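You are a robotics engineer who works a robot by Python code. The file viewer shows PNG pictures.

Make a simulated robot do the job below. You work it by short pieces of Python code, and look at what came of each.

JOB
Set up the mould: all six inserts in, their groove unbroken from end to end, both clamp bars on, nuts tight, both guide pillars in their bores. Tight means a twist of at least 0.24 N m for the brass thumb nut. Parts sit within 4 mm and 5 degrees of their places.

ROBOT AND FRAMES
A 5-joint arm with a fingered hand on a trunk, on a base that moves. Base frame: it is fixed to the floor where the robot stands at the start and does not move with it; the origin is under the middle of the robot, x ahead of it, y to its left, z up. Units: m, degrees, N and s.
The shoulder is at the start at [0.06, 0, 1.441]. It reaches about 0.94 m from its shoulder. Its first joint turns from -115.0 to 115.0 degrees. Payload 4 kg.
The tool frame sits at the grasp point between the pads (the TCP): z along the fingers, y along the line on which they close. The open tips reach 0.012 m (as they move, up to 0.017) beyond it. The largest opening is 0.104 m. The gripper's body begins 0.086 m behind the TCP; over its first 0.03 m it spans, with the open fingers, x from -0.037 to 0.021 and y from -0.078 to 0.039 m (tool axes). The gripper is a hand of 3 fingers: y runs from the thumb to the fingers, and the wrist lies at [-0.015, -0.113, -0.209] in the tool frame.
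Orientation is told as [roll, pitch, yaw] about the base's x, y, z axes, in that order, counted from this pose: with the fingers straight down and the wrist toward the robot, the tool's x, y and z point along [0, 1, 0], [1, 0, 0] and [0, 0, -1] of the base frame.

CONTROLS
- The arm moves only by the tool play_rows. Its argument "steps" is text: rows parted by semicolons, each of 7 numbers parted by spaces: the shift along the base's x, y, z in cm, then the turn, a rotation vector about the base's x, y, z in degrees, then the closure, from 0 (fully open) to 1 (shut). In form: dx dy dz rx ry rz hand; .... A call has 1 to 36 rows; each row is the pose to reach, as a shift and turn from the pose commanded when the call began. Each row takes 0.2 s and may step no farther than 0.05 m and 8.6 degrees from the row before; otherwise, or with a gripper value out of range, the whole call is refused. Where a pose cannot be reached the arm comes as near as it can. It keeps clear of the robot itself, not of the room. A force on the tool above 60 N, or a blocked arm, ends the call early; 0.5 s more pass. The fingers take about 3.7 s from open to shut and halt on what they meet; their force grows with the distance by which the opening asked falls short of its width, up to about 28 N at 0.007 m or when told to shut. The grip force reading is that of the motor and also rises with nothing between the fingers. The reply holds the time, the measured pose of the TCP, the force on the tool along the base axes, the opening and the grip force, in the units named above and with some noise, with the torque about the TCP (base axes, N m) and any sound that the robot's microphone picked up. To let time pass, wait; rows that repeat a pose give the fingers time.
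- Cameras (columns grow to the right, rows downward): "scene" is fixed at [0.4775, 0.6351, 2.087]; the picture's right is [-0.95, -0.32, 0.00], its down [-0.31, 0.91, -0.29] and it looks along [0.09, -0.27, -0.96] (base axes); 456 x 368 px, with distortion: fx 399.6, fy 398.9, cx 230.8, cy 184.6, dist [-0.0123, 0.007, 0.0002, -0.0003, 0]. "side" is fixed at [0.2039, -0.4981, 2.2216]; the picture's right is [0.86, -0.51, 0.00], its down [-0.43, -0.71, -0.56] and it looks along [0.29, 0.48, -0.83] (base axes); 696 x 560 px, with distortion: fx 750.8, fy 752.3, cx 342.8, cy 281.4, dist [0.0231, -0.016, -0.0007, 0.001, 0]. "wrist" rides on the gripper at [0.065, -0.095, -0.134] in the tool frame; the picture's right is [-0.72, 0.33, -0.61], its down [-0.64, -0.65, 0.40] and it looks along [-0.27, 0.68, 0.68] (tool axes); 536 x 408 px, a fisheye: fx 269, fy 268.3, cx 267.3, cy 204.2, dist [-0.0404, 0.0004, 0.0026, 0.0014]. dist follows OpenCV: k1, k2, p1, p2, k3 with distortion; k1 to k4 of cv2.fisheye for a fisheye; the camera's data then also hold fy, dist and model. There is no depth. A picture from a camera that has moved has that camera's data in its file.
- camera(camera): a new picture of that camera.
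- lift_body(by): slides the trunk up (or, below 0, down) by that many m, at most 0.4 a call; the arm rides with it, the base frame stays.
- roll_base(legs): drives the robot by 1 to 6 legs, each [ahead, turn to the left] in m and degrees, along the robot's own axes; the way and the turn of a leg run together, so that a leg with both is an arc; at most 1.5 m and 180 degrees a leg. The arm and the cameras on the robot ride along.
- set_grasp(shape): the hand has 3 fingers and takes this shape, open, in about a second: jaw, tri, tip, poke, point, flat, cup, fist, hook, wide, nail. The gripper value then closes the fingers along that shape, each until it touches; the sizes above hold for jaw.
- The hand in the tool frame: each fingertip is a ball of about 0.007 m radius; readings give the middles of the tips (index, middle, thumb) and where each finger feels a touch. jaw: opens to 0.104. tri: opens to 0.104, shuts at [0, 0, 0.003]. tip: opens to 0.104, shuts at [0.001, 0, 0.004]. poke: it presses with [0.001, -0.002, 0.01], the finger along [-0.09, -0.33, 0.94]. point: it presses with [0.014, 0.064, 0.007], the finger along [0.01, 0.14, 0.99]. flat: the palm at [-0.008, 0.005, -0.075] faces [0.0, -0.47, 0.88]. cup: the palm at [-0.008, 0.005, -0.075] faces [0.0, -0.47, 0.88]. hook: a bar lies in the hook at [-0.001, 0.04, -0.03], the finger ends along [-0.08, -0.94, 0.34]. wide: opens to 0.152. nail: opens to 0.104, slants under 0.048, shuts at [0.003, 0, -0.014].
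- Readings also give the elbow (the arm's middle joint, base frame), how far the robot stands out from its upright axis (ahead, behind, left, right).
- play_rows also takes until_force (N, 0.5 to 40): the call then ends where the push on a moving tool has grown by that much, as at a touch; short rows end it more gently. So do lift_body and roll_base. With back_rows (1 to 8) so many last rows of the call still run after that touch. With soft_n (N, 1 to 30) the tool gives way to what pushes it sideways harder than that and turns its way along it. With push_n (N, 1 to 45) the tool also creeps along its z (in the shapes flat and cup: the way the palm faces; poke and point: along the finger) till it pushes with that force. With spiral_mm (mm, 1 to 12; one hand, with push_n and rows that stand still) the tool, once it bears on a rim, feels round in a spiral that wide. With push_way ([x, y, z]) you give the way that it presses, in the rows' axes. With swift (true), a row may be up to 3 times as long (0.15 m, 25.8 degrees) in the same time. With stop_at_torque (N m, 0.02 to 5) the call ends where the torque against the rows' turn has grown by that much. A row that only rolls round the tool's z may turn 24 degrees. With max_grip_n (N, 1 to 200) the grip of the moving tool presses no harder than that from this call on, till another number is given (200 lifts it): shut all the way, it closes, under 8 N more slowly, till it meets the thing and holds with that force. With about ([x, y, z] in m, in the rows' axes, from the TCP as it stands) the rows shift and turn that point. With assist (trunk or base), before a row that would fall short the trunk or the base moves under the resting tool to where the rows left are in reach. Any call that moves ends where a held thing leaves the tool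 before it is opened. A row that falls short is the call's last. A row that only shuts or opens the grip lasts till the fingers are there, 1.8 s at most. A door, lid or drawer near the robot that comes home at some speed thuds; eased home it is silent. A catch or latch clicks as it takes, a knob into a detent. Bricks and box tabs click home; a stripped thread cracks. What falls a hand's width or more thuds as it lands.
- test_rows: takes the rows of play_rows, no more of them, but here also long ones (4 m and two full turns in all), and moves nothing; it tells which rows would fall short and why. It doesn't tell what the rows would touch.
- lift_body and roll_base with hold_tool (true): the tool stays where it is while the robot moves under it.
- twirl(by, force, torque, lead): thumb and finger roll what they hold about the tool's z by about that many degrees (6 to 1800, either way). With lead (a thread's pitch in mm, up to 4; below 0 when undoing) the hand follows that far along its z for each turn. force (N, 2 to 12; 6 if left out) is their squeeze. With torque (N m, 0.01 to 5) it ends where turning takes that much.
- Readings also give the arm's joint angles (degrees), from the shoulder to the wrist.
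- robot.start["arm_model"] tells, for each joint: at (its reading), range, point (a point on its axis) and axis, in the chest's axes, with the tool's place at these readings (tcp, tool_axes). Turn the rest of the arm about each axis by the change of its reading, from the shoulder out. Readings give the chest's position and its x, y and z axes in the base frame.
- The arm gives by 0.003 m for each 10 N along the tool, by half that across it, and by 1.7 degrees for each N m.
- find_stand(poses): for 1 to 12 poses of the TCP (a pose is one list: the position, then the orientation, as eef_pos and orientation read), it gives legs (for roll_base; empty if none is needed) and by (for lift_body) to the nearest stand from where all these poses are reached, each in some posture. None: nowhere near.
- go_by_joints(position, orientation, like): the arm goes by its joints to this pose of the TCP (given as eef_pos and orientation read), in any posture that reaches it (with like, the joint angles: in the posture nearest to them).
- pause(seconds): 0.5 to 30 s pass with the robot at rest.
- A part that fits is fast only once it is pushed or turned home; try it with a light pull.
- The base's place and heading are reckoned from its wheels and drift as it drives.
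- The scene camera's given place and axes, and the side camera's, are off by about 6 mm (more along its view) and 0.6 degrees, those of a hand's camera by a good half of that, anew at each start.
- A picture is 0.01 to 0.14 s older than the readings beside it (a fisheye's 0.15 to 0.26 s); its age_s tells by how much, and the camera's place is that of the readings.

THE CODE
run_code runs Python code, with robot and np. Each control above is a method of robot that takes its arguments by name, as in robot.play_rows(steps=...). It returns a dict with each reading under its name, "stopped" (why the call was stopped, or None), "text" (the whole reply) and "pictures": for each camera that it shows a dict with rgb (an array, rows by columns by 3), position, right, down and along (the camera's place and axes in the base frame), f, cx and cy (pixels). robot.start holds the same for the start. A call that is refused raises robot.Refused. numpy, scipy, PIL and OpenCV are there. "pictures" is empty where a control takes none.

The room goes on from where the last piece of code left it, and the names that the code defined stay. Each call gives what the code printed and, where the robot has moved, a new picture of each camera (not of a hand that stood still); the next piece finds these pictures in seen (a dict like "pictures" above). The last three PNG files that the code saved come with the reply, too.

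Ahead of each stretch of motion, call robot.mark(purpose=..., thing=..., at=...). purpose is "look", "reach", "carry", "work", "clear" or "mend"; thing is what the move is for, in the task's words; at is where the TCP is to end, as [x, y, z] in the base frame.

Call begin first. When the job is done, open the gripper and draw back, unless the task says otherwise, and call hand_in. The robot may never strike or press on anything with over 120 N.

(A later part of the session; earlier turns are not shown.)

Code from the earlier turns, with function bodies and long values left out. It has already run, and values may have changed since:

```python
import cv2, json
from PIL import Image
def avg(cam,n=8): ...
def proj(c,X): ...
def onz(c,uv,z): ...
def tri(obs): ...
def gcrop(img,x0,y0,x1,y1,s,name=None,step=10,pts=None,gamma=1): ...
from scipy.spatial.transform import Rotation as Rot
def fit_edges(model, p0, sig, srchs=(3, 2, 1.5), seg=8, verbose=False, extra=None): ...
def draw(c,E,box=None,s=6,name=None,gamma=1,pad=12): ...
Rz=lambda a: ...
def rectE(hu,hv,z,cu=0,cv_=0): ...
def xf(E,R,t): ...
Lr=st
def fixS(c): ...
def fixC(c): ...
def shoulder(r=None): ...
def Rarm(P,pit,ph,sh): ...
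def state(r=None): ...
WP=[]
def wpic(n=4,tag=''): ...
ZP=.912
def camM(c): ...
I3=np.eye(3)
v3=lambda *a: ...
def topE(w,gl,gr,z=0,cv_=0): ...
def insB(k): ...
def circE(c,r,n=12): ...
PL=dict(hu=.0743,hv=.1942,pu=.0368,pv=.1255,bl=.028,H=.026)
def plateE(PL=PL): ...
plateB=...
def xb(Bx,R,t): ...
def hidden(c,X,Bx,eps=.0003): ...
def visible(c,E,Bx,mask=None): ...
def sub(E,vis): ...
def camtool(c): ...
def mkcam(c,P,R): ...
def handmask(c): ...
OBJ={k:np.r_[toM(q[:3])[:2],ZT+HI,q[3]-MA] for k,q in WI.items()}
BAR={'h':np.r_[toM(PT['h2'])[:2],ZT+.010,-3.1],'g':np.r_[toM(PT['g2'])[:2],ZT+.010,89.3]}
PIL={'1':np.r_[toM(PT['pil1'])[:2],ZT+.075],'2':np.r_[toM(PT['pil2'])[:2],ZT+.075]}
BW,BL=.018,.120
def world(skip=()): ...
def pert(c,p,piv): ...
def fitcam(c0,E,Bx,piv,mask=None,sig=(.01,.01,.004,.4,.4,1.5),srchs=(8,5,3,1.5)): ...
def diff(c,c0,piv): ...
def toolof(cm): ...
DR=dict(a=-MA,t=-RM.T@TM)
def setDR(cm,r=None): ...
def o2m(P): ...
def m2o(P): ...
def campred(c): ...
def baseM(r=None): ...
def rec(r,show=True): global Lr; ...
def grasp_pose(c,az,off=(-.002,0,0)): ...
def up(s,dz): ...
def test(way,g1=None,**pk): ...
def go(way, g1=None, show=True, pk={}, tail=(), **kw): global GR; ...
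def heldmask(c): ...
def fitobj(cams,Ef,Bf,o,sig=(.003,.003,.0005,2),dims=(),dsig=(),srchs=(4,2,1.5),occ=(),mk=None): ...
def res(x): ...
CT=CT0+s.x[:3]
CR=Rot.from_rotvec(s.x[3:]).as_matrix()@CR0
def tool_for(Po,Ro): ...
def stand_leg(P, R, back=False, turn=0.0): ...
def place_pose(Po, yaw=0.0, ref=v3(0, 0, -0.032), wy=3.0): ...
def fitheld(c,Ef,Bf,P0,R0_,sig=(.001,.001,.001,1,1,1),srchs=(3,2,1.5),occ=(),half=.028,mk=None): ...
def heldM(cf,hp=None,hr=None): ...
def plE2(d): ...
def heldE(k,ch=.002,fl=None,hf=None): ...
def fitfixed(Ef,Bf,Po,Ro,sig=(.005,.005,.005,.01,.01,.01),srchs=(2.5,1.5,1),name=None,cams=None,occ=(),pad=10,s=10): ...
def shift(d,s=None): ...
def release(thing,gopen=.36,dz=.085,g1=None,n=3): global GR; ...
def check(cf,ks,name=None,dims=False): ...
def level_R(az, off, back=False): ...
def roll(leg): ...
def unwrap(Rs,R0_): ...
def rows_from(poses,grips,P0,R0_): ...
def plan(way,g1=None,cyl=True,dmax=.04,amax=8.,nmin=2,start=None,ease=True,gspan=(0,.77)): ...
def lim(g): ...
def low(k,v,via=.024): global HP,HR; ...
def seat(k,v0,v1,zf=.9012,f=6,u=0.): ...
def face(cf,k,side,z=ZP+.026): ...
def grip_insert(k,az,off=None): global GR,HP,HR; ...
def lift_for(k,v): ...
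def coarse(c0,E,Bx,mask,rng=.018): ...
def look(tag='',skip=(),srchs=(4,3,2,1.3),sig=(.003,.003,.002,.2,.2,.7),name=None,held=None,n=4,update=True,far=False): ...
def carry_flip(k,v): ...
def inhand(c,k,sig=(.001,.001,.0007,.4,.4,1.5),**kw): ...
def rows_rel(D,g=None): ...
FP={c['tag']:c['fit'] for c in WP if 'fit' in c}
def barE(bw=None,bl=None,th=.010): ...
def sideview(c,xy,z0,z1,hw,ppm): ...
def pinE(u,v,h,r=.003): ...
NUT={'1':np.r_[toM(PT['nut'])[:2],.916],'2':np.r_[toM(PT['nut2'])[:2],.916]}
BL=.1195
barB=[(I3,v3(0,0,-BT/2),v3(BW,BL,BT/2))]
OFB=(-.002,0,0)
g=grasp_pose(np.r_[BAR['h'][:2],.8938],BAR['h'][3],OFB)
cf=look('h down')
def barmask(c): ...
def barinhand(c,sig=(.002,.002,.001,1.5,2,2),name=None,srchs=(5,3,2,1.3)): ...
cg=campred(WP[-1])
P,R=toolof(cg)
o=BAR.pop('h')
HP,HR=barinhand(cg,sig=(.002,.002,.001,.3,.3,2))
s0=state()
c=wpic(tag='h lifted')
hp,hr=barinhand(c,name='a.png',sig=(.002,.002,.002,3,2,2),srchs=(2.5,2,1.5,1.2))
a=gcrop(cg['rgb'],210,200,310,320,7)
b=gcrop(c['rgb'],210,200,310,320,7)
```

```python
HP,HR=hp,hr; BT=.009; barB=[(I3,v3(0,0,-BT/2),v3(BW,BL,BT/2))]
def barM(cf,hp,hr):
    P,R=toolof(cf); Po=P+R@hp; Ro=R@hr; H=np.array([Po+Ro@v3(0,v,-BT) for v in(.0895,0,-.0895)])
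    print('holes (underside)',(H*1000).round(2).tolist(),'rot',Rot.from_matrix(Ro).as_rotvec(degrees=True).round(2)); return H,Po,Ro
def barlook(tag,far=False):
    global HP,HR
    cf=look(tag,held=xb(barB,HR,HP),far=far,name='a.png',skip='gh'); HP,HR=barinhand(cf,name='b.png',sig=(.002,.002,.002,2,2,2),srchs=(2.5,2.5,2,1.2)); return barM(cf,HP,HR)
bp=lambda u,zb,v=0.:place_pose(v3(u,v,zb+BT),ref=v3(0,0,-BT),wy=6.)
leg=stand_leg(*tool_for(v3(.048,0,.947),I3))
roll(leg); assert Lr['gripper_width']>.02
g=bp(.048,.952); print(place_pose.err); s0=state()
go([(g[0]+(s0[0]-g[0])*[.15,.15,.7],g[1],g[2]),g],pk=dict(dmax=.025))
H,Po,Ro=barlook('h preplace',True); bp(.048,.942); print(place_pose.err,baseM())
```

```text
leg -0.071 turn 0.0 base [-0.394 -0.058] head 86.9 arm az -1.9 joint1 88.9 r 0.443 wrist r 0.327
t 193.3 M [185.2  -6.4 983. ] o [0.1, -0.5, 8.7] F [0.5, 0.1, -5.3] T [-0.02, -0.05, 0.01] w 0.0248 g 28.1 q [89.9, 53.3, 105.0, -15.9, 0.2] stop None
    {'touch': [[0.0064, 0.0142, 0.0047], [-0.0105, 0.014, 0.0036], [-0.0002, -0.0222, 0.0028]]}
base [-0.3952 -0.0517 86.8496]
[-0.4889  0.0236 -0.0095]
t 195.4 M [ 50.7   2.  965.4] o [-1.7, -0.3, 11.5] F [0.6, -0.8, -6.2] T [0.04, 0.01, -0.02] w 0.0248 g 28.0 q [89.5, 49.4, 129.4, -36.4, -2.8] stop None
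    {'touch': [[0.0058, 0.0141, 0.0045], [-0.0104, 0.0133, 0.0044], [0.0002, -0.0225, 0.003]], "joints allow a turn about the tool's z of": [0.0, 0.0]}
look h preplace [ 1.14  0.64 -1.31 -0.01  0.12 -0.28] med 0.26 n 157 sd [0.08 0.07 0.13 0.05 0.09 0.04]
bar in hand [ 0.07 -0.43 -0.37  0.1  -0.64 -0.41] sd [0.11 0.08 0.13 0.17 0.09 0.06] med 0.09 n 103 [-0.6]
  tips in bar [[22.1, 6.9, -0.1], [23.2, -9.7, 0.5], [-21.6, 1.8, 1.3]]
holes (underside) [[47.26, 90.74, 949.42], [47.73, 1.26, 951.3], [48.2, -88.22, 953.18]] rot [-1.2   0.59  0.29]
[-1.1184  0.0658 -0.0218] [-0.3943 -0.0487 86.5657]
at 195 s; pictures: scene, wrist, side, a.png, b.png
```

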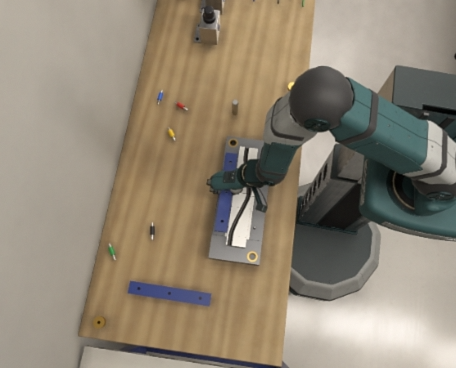

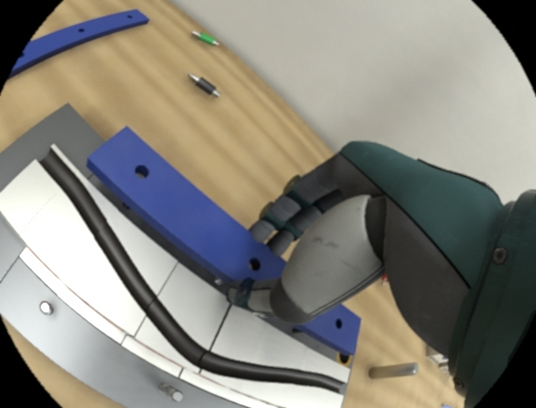

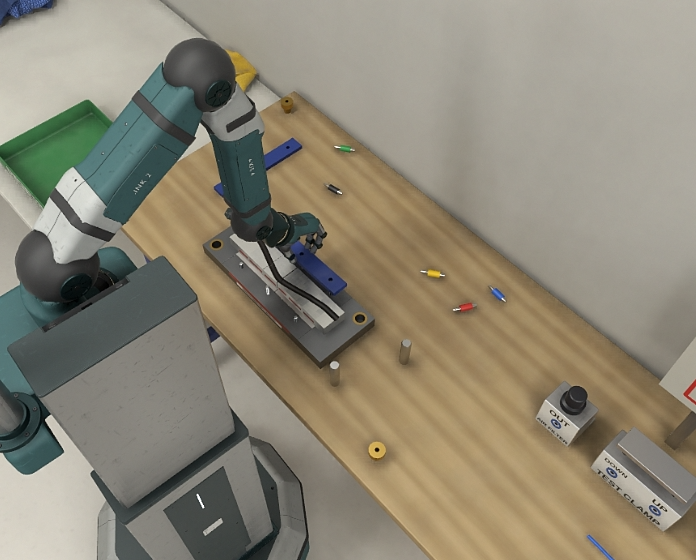

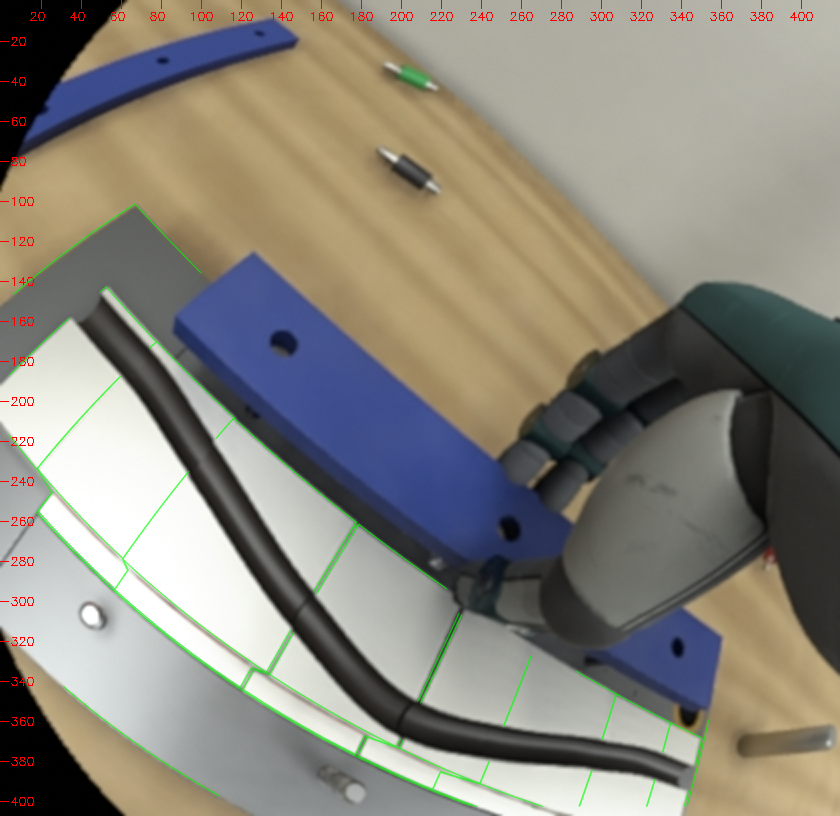

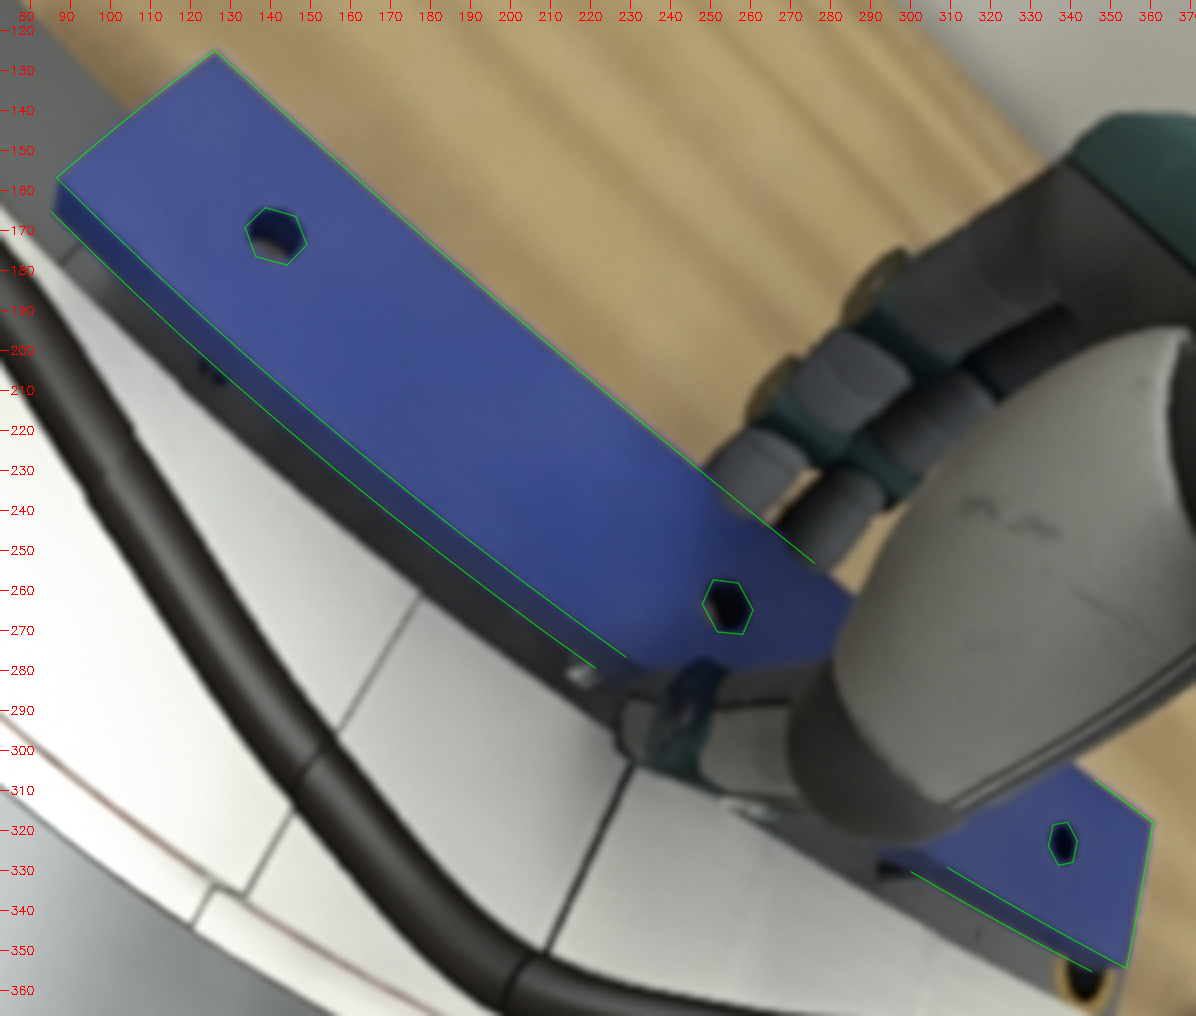

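```python
def bx(n,u,v,h,X,Y): c=FP[n]; x,y=proj(c,v3(u,v,ZP+h/2)).astype(int); y=min(y,384); return (c,(x-24+X/8-.5,y-24+Y/8-.5))
print(tri([bx('E down',-.048,0,.028,308,209),bx('B down',-.048,0,.028,677-384,193)]),tri([bx('A low',.048,0,.028,1034-768,175),bx('F left',.048,0,.028,1421-1152,183)]))
print([onz(*bx('E down',-.048,.09,.017,250,196),.927),onz(*bx('C down',.048,-.09,.017,644-384,196),.927),onz(*bx('D down',.048,-.09,.017,1024-768,199),.927)])
US=.0478
go([bp(US,.9412)],pk=dict(dmax=.006))
H,Po,Ro=barlook('h low')
```

```text
(array([-0.0467, -0.0037,  0.9347]), [array([0.01, 0.25]), array([-0.03, -0.22])]) (array([0.0479, 0.0002, 0.9385]), [array([0.3 , 0.58]), array([0.07, 0.41])])
[array([-0.0478,  0.0899,  0.927 ]), array([ 0.0474, -0.0896,  0.927 ]), array([ 0.0478, -0.09  ,  0.927 ])]
t 196.7 M [ 52.5   1.4 954.8] o [-1.5, -0.9, 11.1] F [-0.1, 0.1, -6.6] T [0.0, 0.03, 0.03] w 0.0247 g 28.1 q [89.7, 51.3, 128.9, -38.2, -2.4] stop None
    {'touch': [[0.0056, 0.0143, 0.004], [-0.0102, 0.0139, 0.0044], [0.0, -0.022, 0.0029]], "joints allow a turn about the tool's z of": [0.0, 0.0]}
look h low [-0.95  0.19 -0.27 -0.16  0.36 -0.09] med 0.27 n 158 sd [0.05 0.06 0.11 0.04 0.08 0.03]
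bar in hand [ 0.05 -0.01  0.   -0.02 -0.21  0.01] sd [0.1  0.08 0.13 0.17 0.09 0.06] med 0.11 n 104 [0.1]
  tips in bar [[22.1, 6.9, -0.1], [23.2, -9.7, 0.5], [-21.6, 1.7, 1.4]]
holes (underside) [[47.83, 89.72, 939.56], [47.5, 0.25, 941.7], [47.17, -89.23, 943.84]] rot [-1.37  0.21 -0.21]
at 197 s; pictures: scene, wrist, side, a.png, b.png
```

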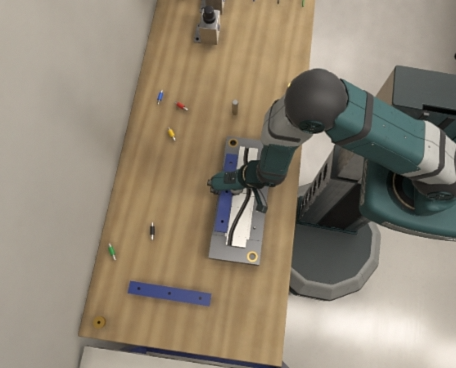

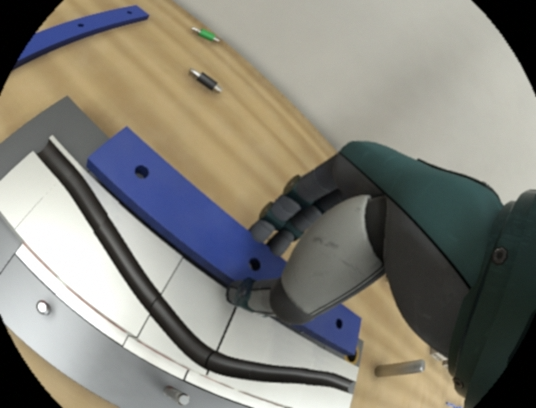

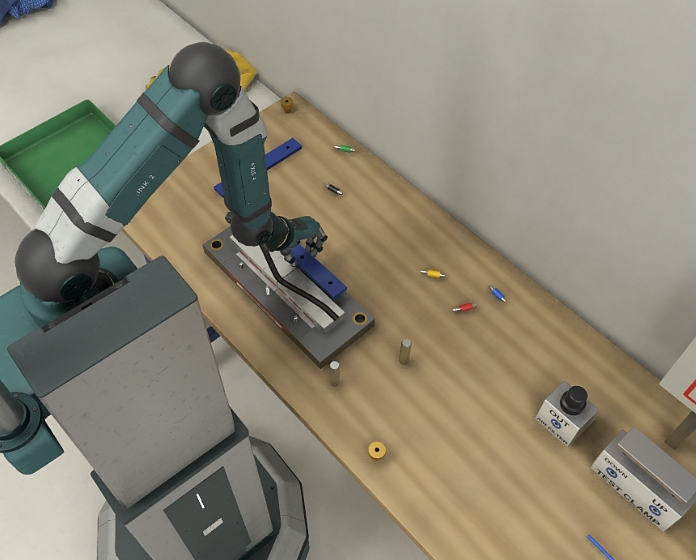

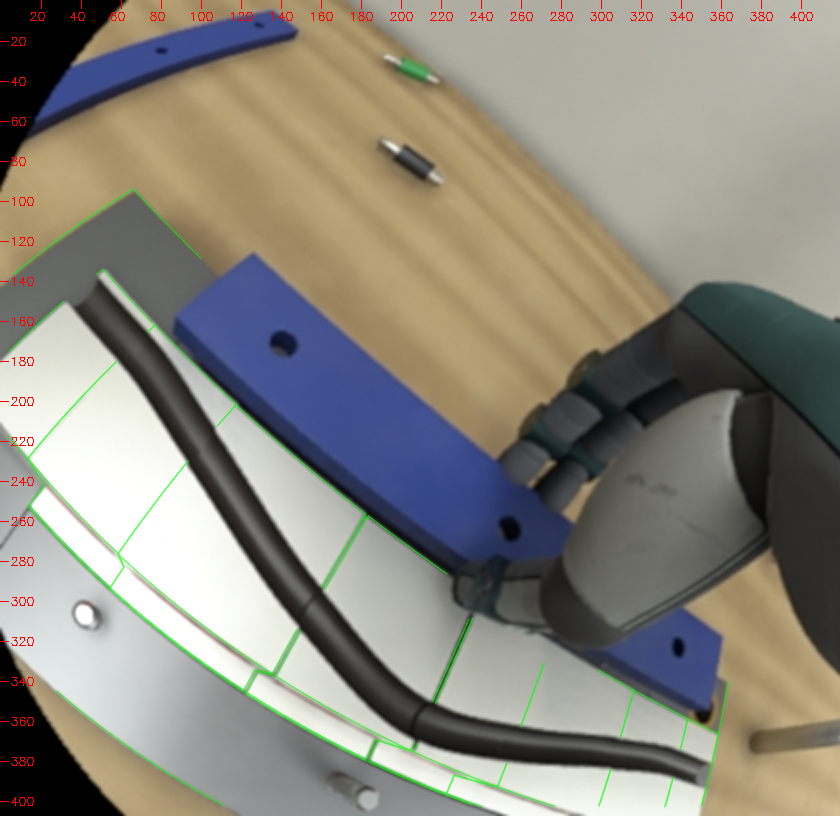

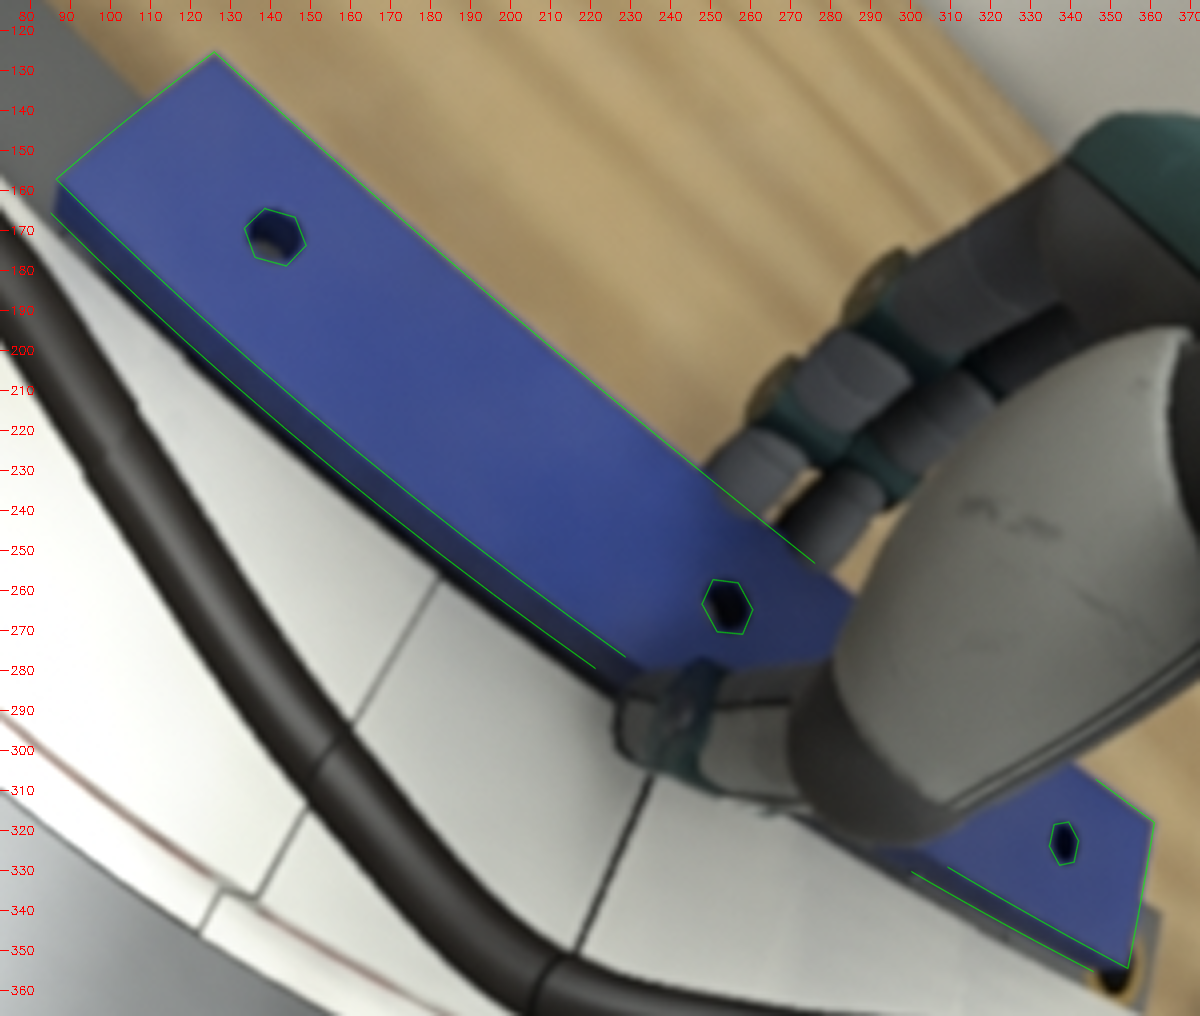

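```python
D=[(.0003,-.0002,-z) for z in(.001,.0025,.004,.0052,.0062,.007,.0074,.0075,.0075)]
rec(robot.play_rows(steps=rows_rel(D),until_force=4.5))
H,Po,Ro=barlook('h on')
```

```text
t 198.1 M [ 51.2   1.6 950.3] o [-1.5, -0.8, 11.1] F [-0.5, 0.5, -5.6] T [0.0, -0.03, 0.02] w 0.0245 g 28.3 q [89.7, 52.0, 128.5, -38.5, -2.4] stop stopped in row 5: the force on the tool changed by as much as was asked; the commanded pose now lies on the row's line, as far along as the tool got
    {'touch': [[0.0068, 0.0142, 0.0039], [-0.0097, 0.0144, 0.0033], [0.0012, -0.022, 0.0021]], "joints allow a turn about the tool's z of": [0.0, 0.0], 'stopped in row 5': "the force on the tool changed by as much as was asked; the commanded pose now lies on the row's line, as far along as the tool got"}
look h on [ 0.41  0.2   0.85 -0.01  0.57  0.01] med 0.32 n 141 sd [0.05 0.07 0.13 0.04 0.1  0.03]
bar in hand [ 0.49  0.17  0.35 -0.5  -0.06  0.23] sd [0.1  0.09 0.13 0.18 0.09 0.06] med 0.08 n 98 [-0.]
  tips in bar [[22.0, 7.4, -0.6], [23.1, -10.1, 0.6], [-21.4, 1.5, 0.9]]
holes (underside) [[48.45, 90.38, 936.0], [47.78, 0.91, 938.01], [47.12, -88.57, 940.01]] rot [-1.29  0.02 -0.42]
at 198 s; pictures: scene, wrist, side, a.png, b.png
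```

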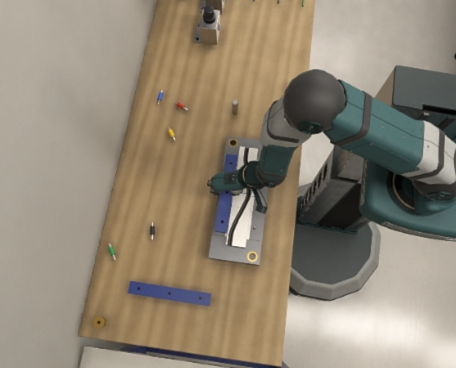

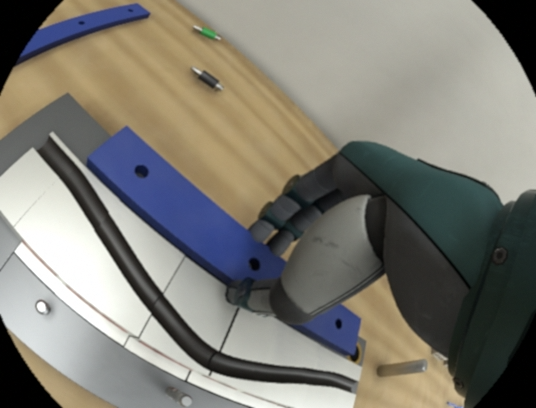

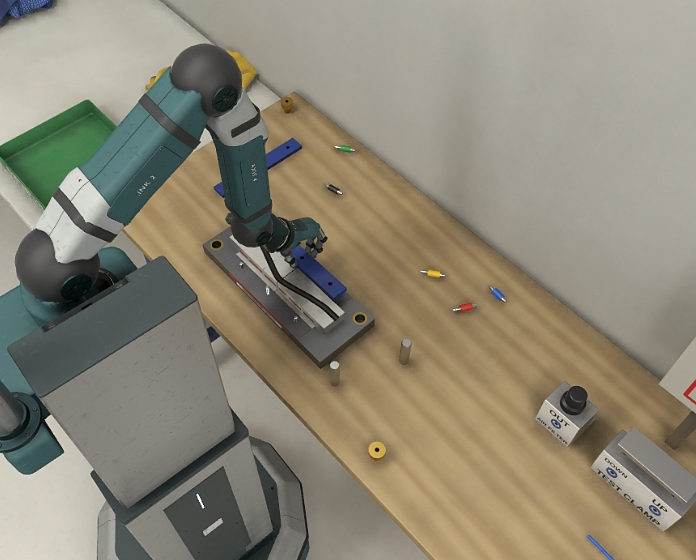

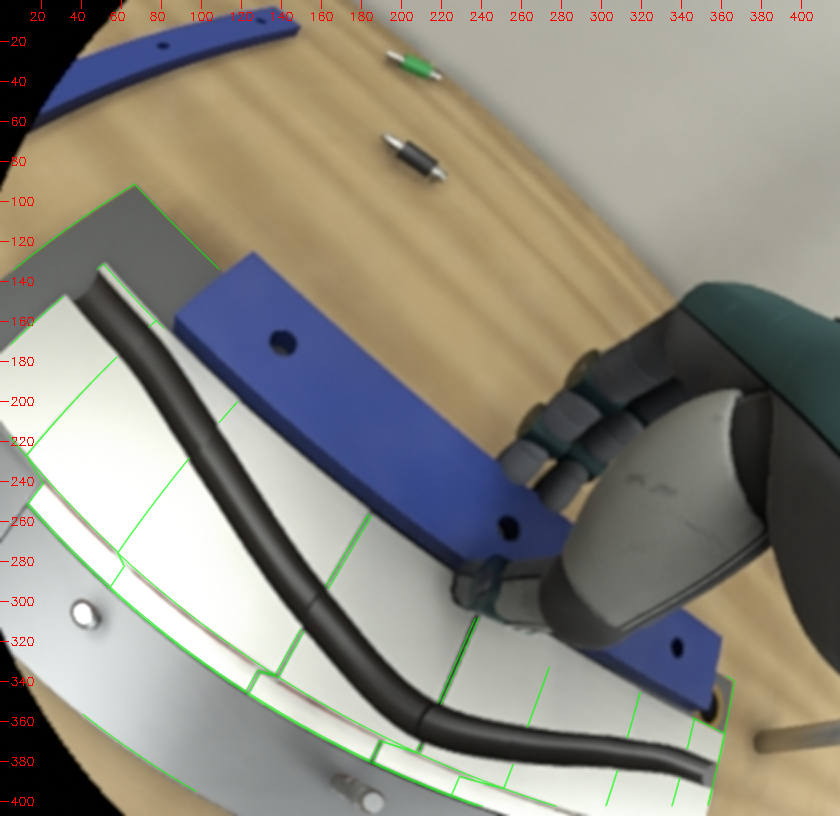

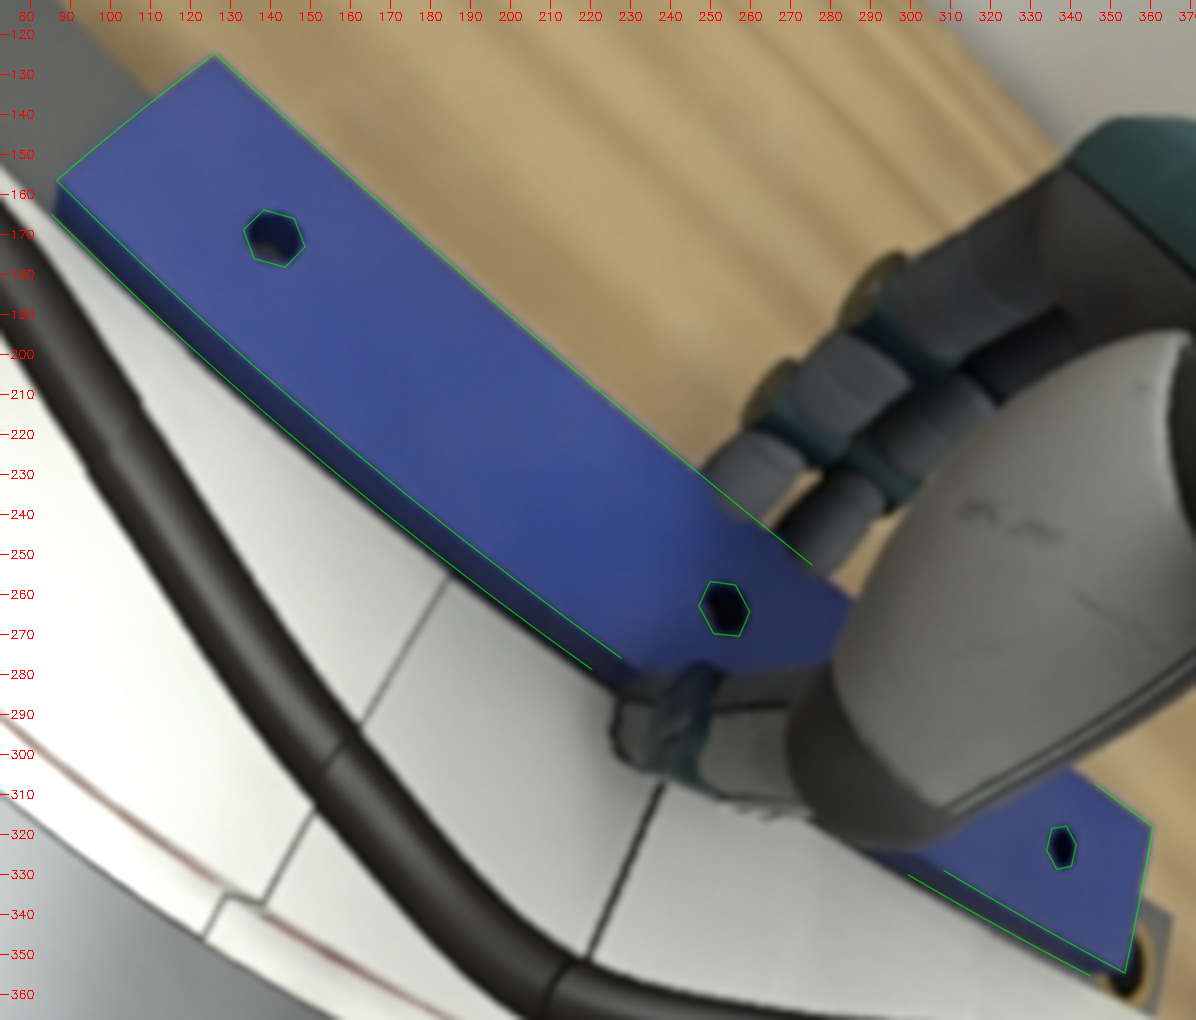

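```python
def about_pt(pt,dpit,dph=0,d=(0,0,0)):
    s0=state(); sh=shoulder(); X=s0[0]+Rarm(*s0,sh)@pt+Rz(-DR['a'])@np.array(d,float); P=s0[0]
    for i in range(3): P=X-Rarm(P,s0[1]+dpit,s0[2]+dph,sh)@pt
    return P,s0[1]+dpit,s0[2]+dph
g=about_pt(v3(0,-.028,.012),4.,-.3,(0,-.0005,-.0003))
go([g],pk=dict(amax=1.2),until_force=6)
H,Po,Ro=barlook('h rocked')
```

```text
t 199.9 M [ 53.1   2.5 949.5] o [-1.5, 2.9, 11.5] F [0.4, 0.2, -4.1] T [0.0, 0.0, 0.01] w 0.0249 g 28.0 q [89.6, 51.4, 126.2, -31.7, -2.7] stop None
    {'touch': [[0.0071, 0.0133, 0.0043], [-0.0102, 0.0147, 0.0041], [0.0012, -0.0231, 0.0038]], "joints allow a turn about the tool's z of": [0.0, 0.0]}
look h rocked [-0.75 -0.72  0.1  -0.12 -0.08 -0.02] med 0.27 n 161 sd [0.06 0.07 0.11 0.03 0.08 0.03]
bar in hand [ 0.08 -0.02 -0.08 -0.11 -0.34  0.11] sd [0.1  0.09 0.13 0.18 0.09 0.06] med 0.08 n 100 [-1.]
  tips in bar [[22.0, 7.3, -0.6], [23.2, -10.2, 0.4], [-21.4, 1.4, 0.9]]
holes (underside) [[47.93, 90.34, 934.04], [47.82, 0.88, 936.7], [47.72, -88.58, 939.36]] rot [-1.7   2.97 -0.11]
at 200 s; pictures: scene, wrist, side, a.png, b.png
```

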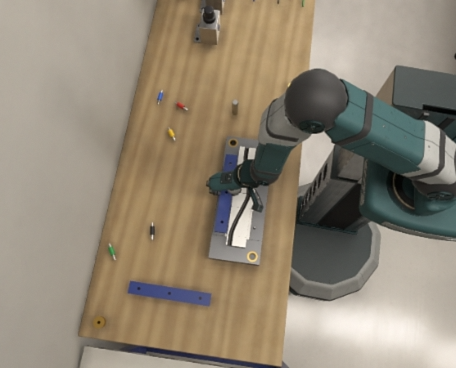

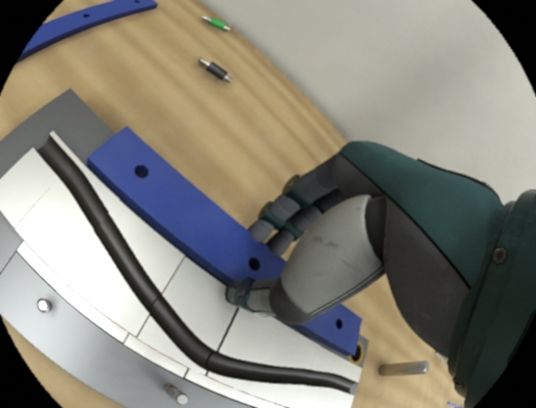

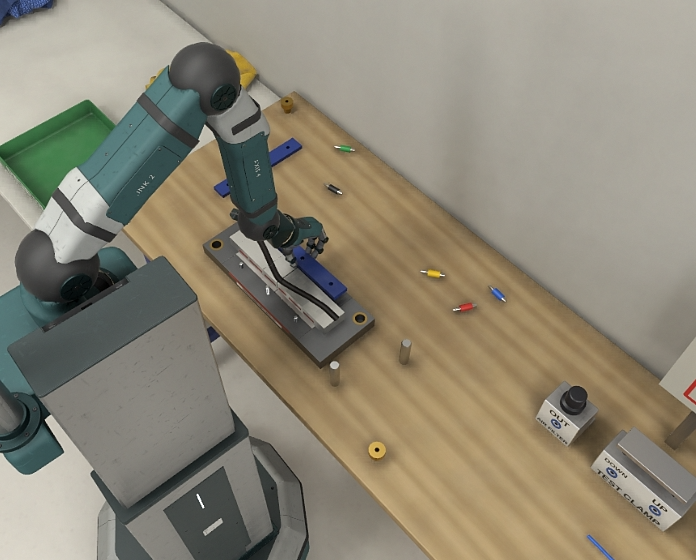

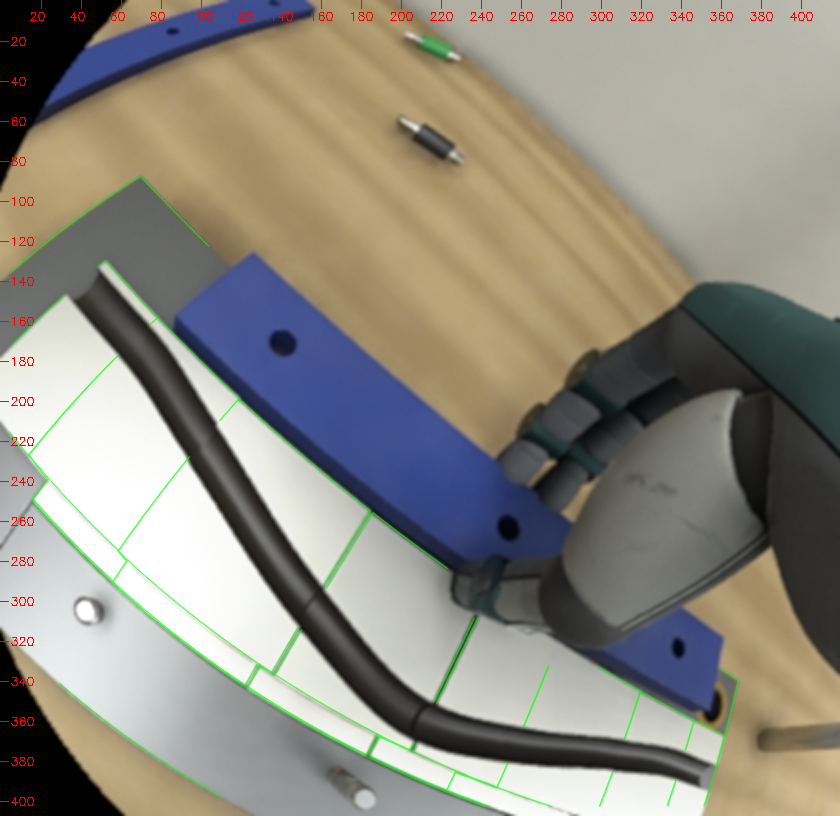

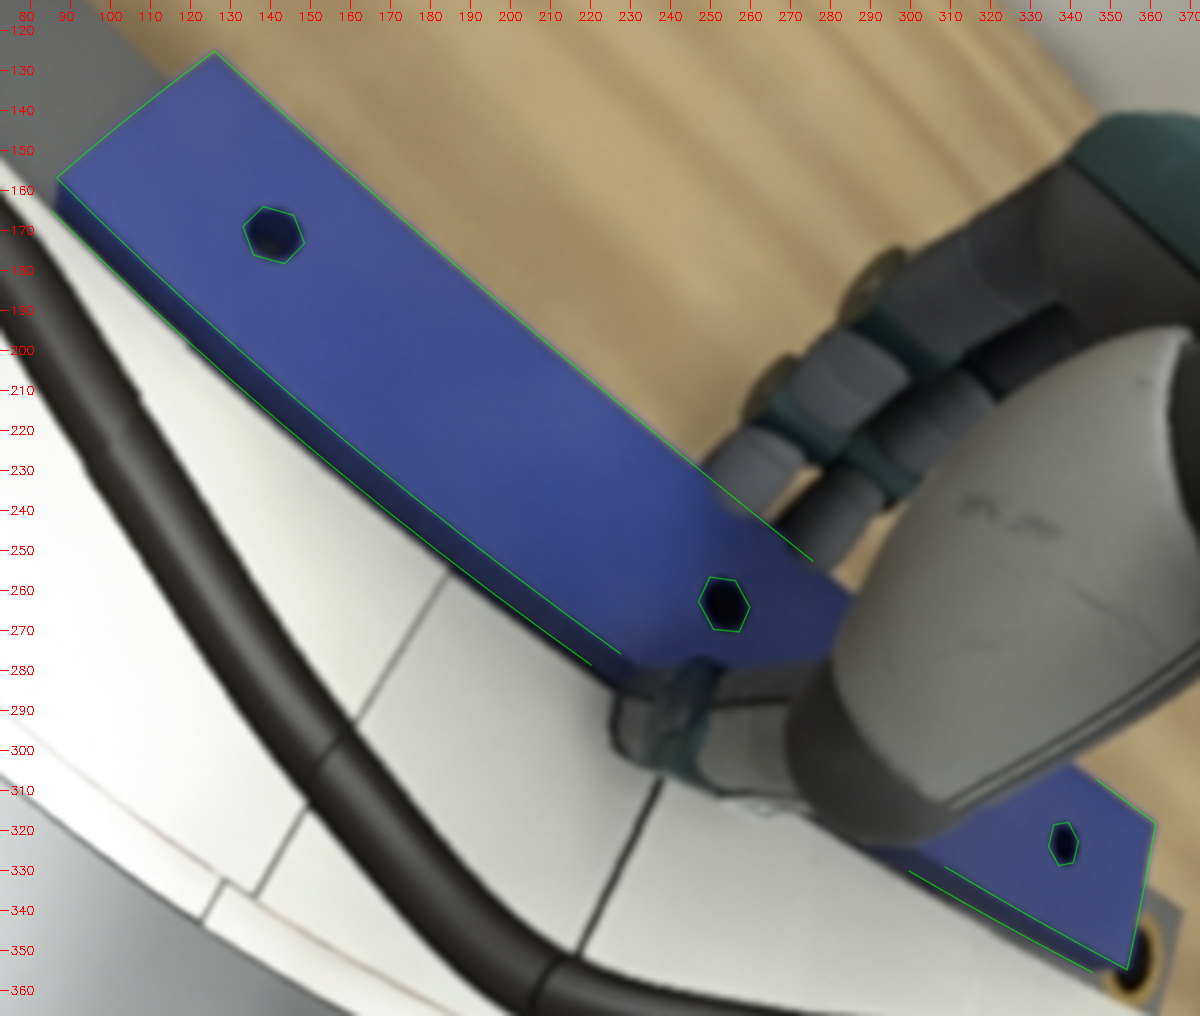

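```python
robot.mark(purpose='clear',thing='first clamp bar',at=Lr['eef_pos'])
r=rec(robot.play_rows(steps='0 0 0 0 0 0 0.58')); GR=.58; print(r['text'][-200:])
S6=fixS(avg('side',5)); C6=fixC(avg('scene',5)); c=wpic(tag='h released')
Eb=xf(barE(th=.009)[:4],I3,v3(US,0,ZP+.0095))
draw(campred(c),Eb,box=(20,110,400,408),s=3,name='a.png'); draw(camM(S6),Eb,name='b.png',s=7,pad=25);
```

```text
t 201.2 M [ 52.3   1.7 949.7] o [-1.5, 2.9, 11.5] F [-0.6, 0.9, 1.3] T [0.01, 0.03, -0.02] w 0.0435 g 0.0 q [89.6, 51.4, 126.2, -31.7, -2.7] stop None
    {'mean force': [0.11, -0.3, -0.31], 'touch': [None, None, [0.0044, -0.0342, 0.011]], "joints allow a turn about the tool's z of": [0.0, 0.0]}
bot x, y, heading: [0.1715, 0.1936, 98.6]
stands out: [0.286, 0.286, 0.326, 0.509]
chest position: [0.1725, 0.1923, 1.3309]
chest axes: [[-0.153, 0.9882, 0.0], [-0.9882, -0.153, 0.0], [0.0, 0.0, 1.0]]
at 201 s; pictures: scene, wrist, side, a.png, b.png
```

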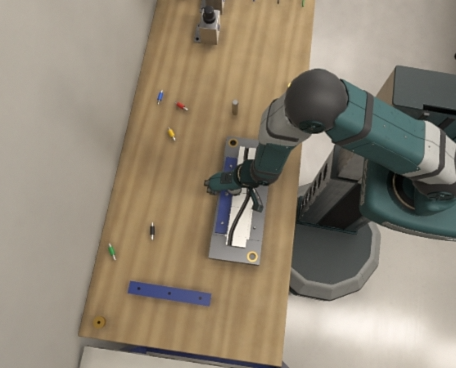

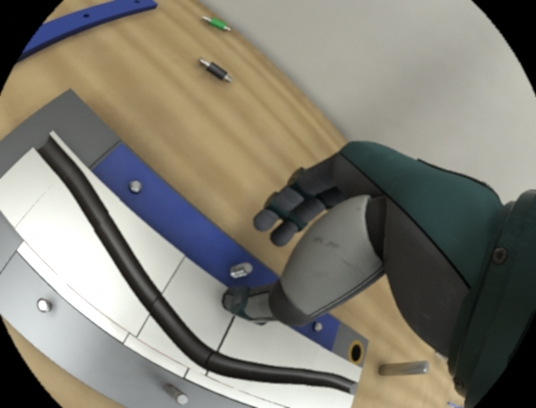

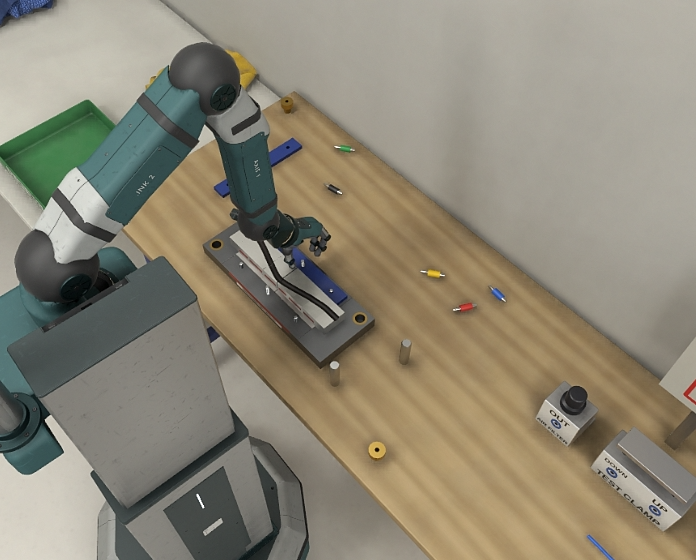

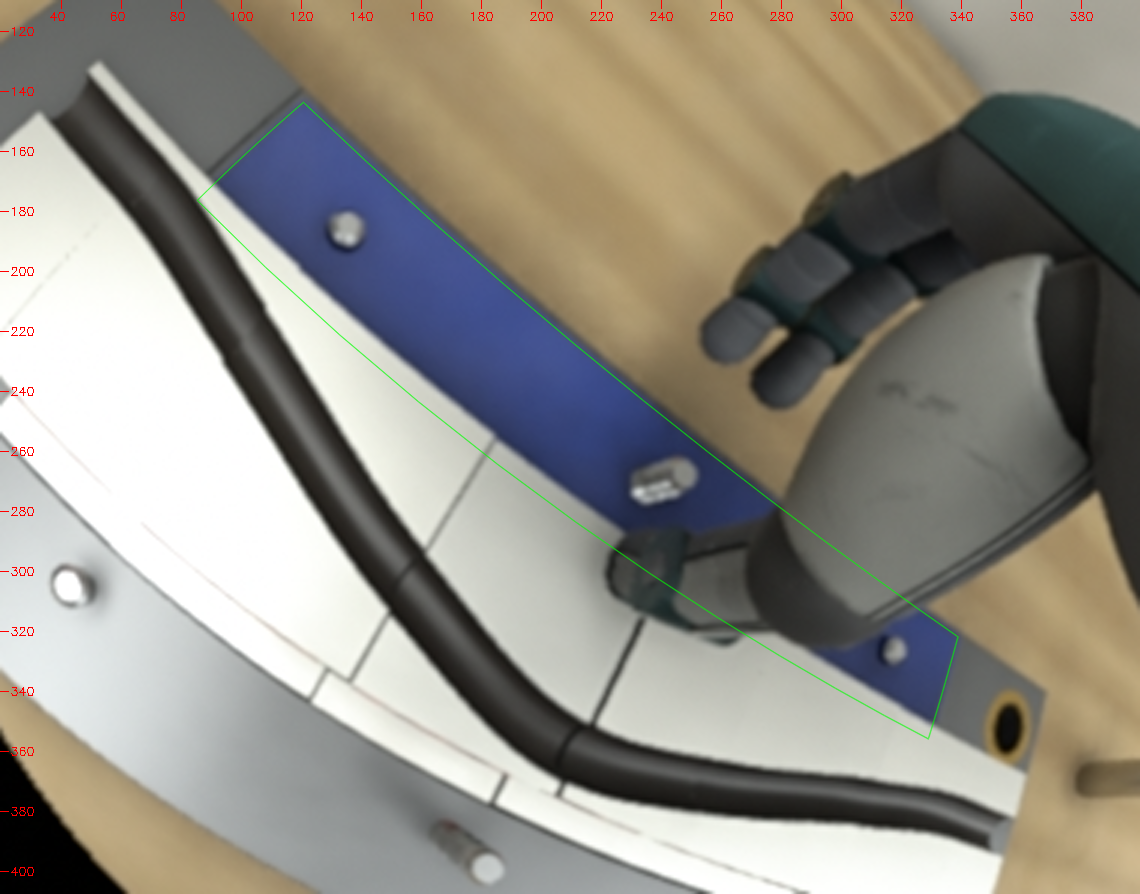

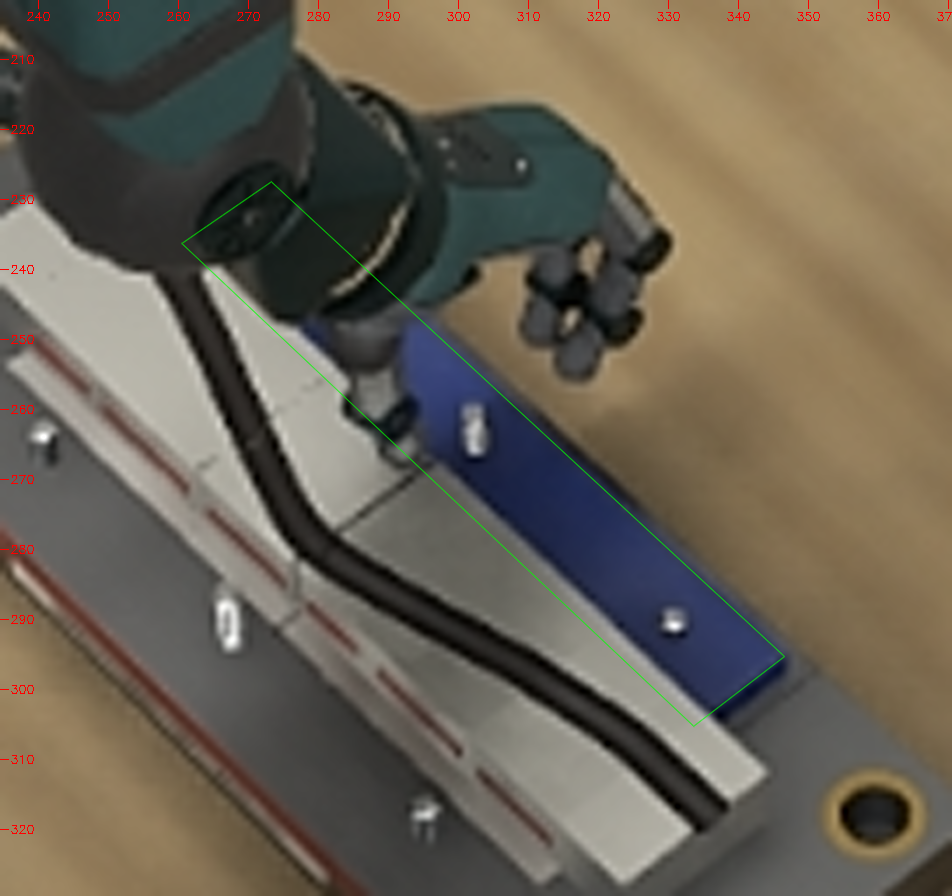

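```python
BAR['h']=v3(US,0,ZP+.0098,0)
def world(skip=()):
    E=plateE();Bx=list(plateB)
    if all(o[2]>.93 for o in OBJ.values()):   # row complete: only its outline counts
        L=PL['pv']+PL['bl']; E=rectE(PL['hu'],PL['hv'],ZP)+topE(2*L,18,6,ZP+.026)
        for s in(-1,1): E.append((v3(s*.0362,-.125,ZP),v3(s*.0362,.125,ZP)))
        Bx+=[(I3,v3(0,0,ZP+.013),v3(.028,L,.013))]
        for b in BORE.values(): E+=circE(b,BRO,8)
    for k,o in BAR.items():
        Bx.append((Rz(o[3]),o[:3]-[0,0,.005],v3(BW,BL,.005)))
        if k not in skip: E+=xf(rectE(BW,BL,0),Rz(o[3]),o[:3])
    for k,o in PIL.items(): Bx.append((I3,o-[0,0,.0375],v3(.011,.011,.0385)))
    for k,o in NUT.items(): Bx.append((I3,o-[0,0,.017],v3(.017,.017,.018)))
    return E,Bx
BORE={}
for k,o,cc in(('L',v3(-.051,.174,ZP,0),('B low','E low','B down','B left')),('R',v3(.052,-.173,ZP,0),('D low','C low','B closed','A pre'))):
    p,Ev,inf=fitobj([FP[t] for t in cc],lambda a,b:circE(v3(0,0,0),a,16)+circE(v3(0,0,0),b,12),[],o,sig=(.002,.002,.0002,.01),dims=[.015,.0105],dsig=[.001,.001],srchs=(2.5,2,1.5)); print(k,p,inf['sd']); BORE[k]=p[:3]; BRO=p[4]
TIPS=np.array([[.006,.007,.004],[-.011,.007,.004],[0,-.008,.003]]); TR=v3(.0068,.0068,.008)
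def push_pose(o,th,gap=0.,z=.8975,xp=.1):
    xc=xp-np.hypot(xp,BL); a0=o[3]-90; c=o[:3]+Rz(a0)@v3(xc,0,0); Rb=Rz(a0+th); X=c+Rb@v3(xp-xc,BW+gap,0); n=-Rb[:,1]; X[2]=z
    R=Rz(DR['a'])@Rarm(m2o(X),143,0,shoulder()); h=(TIPS@R.T@n+TR).max(); return (m2o(X-n*h),143.,0.),c+Rb@v3(-xc,0,0)
g,_=push_pose(BAR['g'],0,.010,.925)
robot.mark(purpose='reach',thing='second clamp bar',at=g[0].tolist())
s0=state(); way=[up(s0,.02),((s0[0]+g[0])/2*[1,1,0]+[0,0,.975],143,0),g]
if test(way,.93):
    go(way,.93,pk=dict(gspan=(.1,.15))); cf=look('g push',name='a.png',far=True); print(Lr['fingertips'])
```

```text
L [-0.0515  0.1734  0.912   0.      0.015   0.0101] [0.0001 0.     0.0002 0.01   0.     0.    ]
R [ 0.0517 -0.1734  0.9125 -0.      0.0149  0.0101] [0.     0.     0.0001 0.01   0.     0.    ]
t 204.4 M [270.  348.1 924.7] o [0.3, 0.0, 37.5] F [0.4, 0.4, -0.3] T [0.03, 0.04, 0.0] w 0.0084 g 0.1 q [60.9, 82.1, 50.3, 10.7, 0.5] stop None
    {"joints allow a turn about the tool's z of": [0.0, 0.0]}
look g push [ 7.01 -0.58  0.2  -0.    0.01  0.29] med 0.02 n 24 sd [3.   0.16 0.51 0.2  0.19 0.07]
[[0.006, 0.0105, 0.0043], [-0.0111, 0.0096, 0.0039], [0.0, -0.0114, 0.0024]]
at 204 s; pictures: scene, wrist, side, a.png
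```

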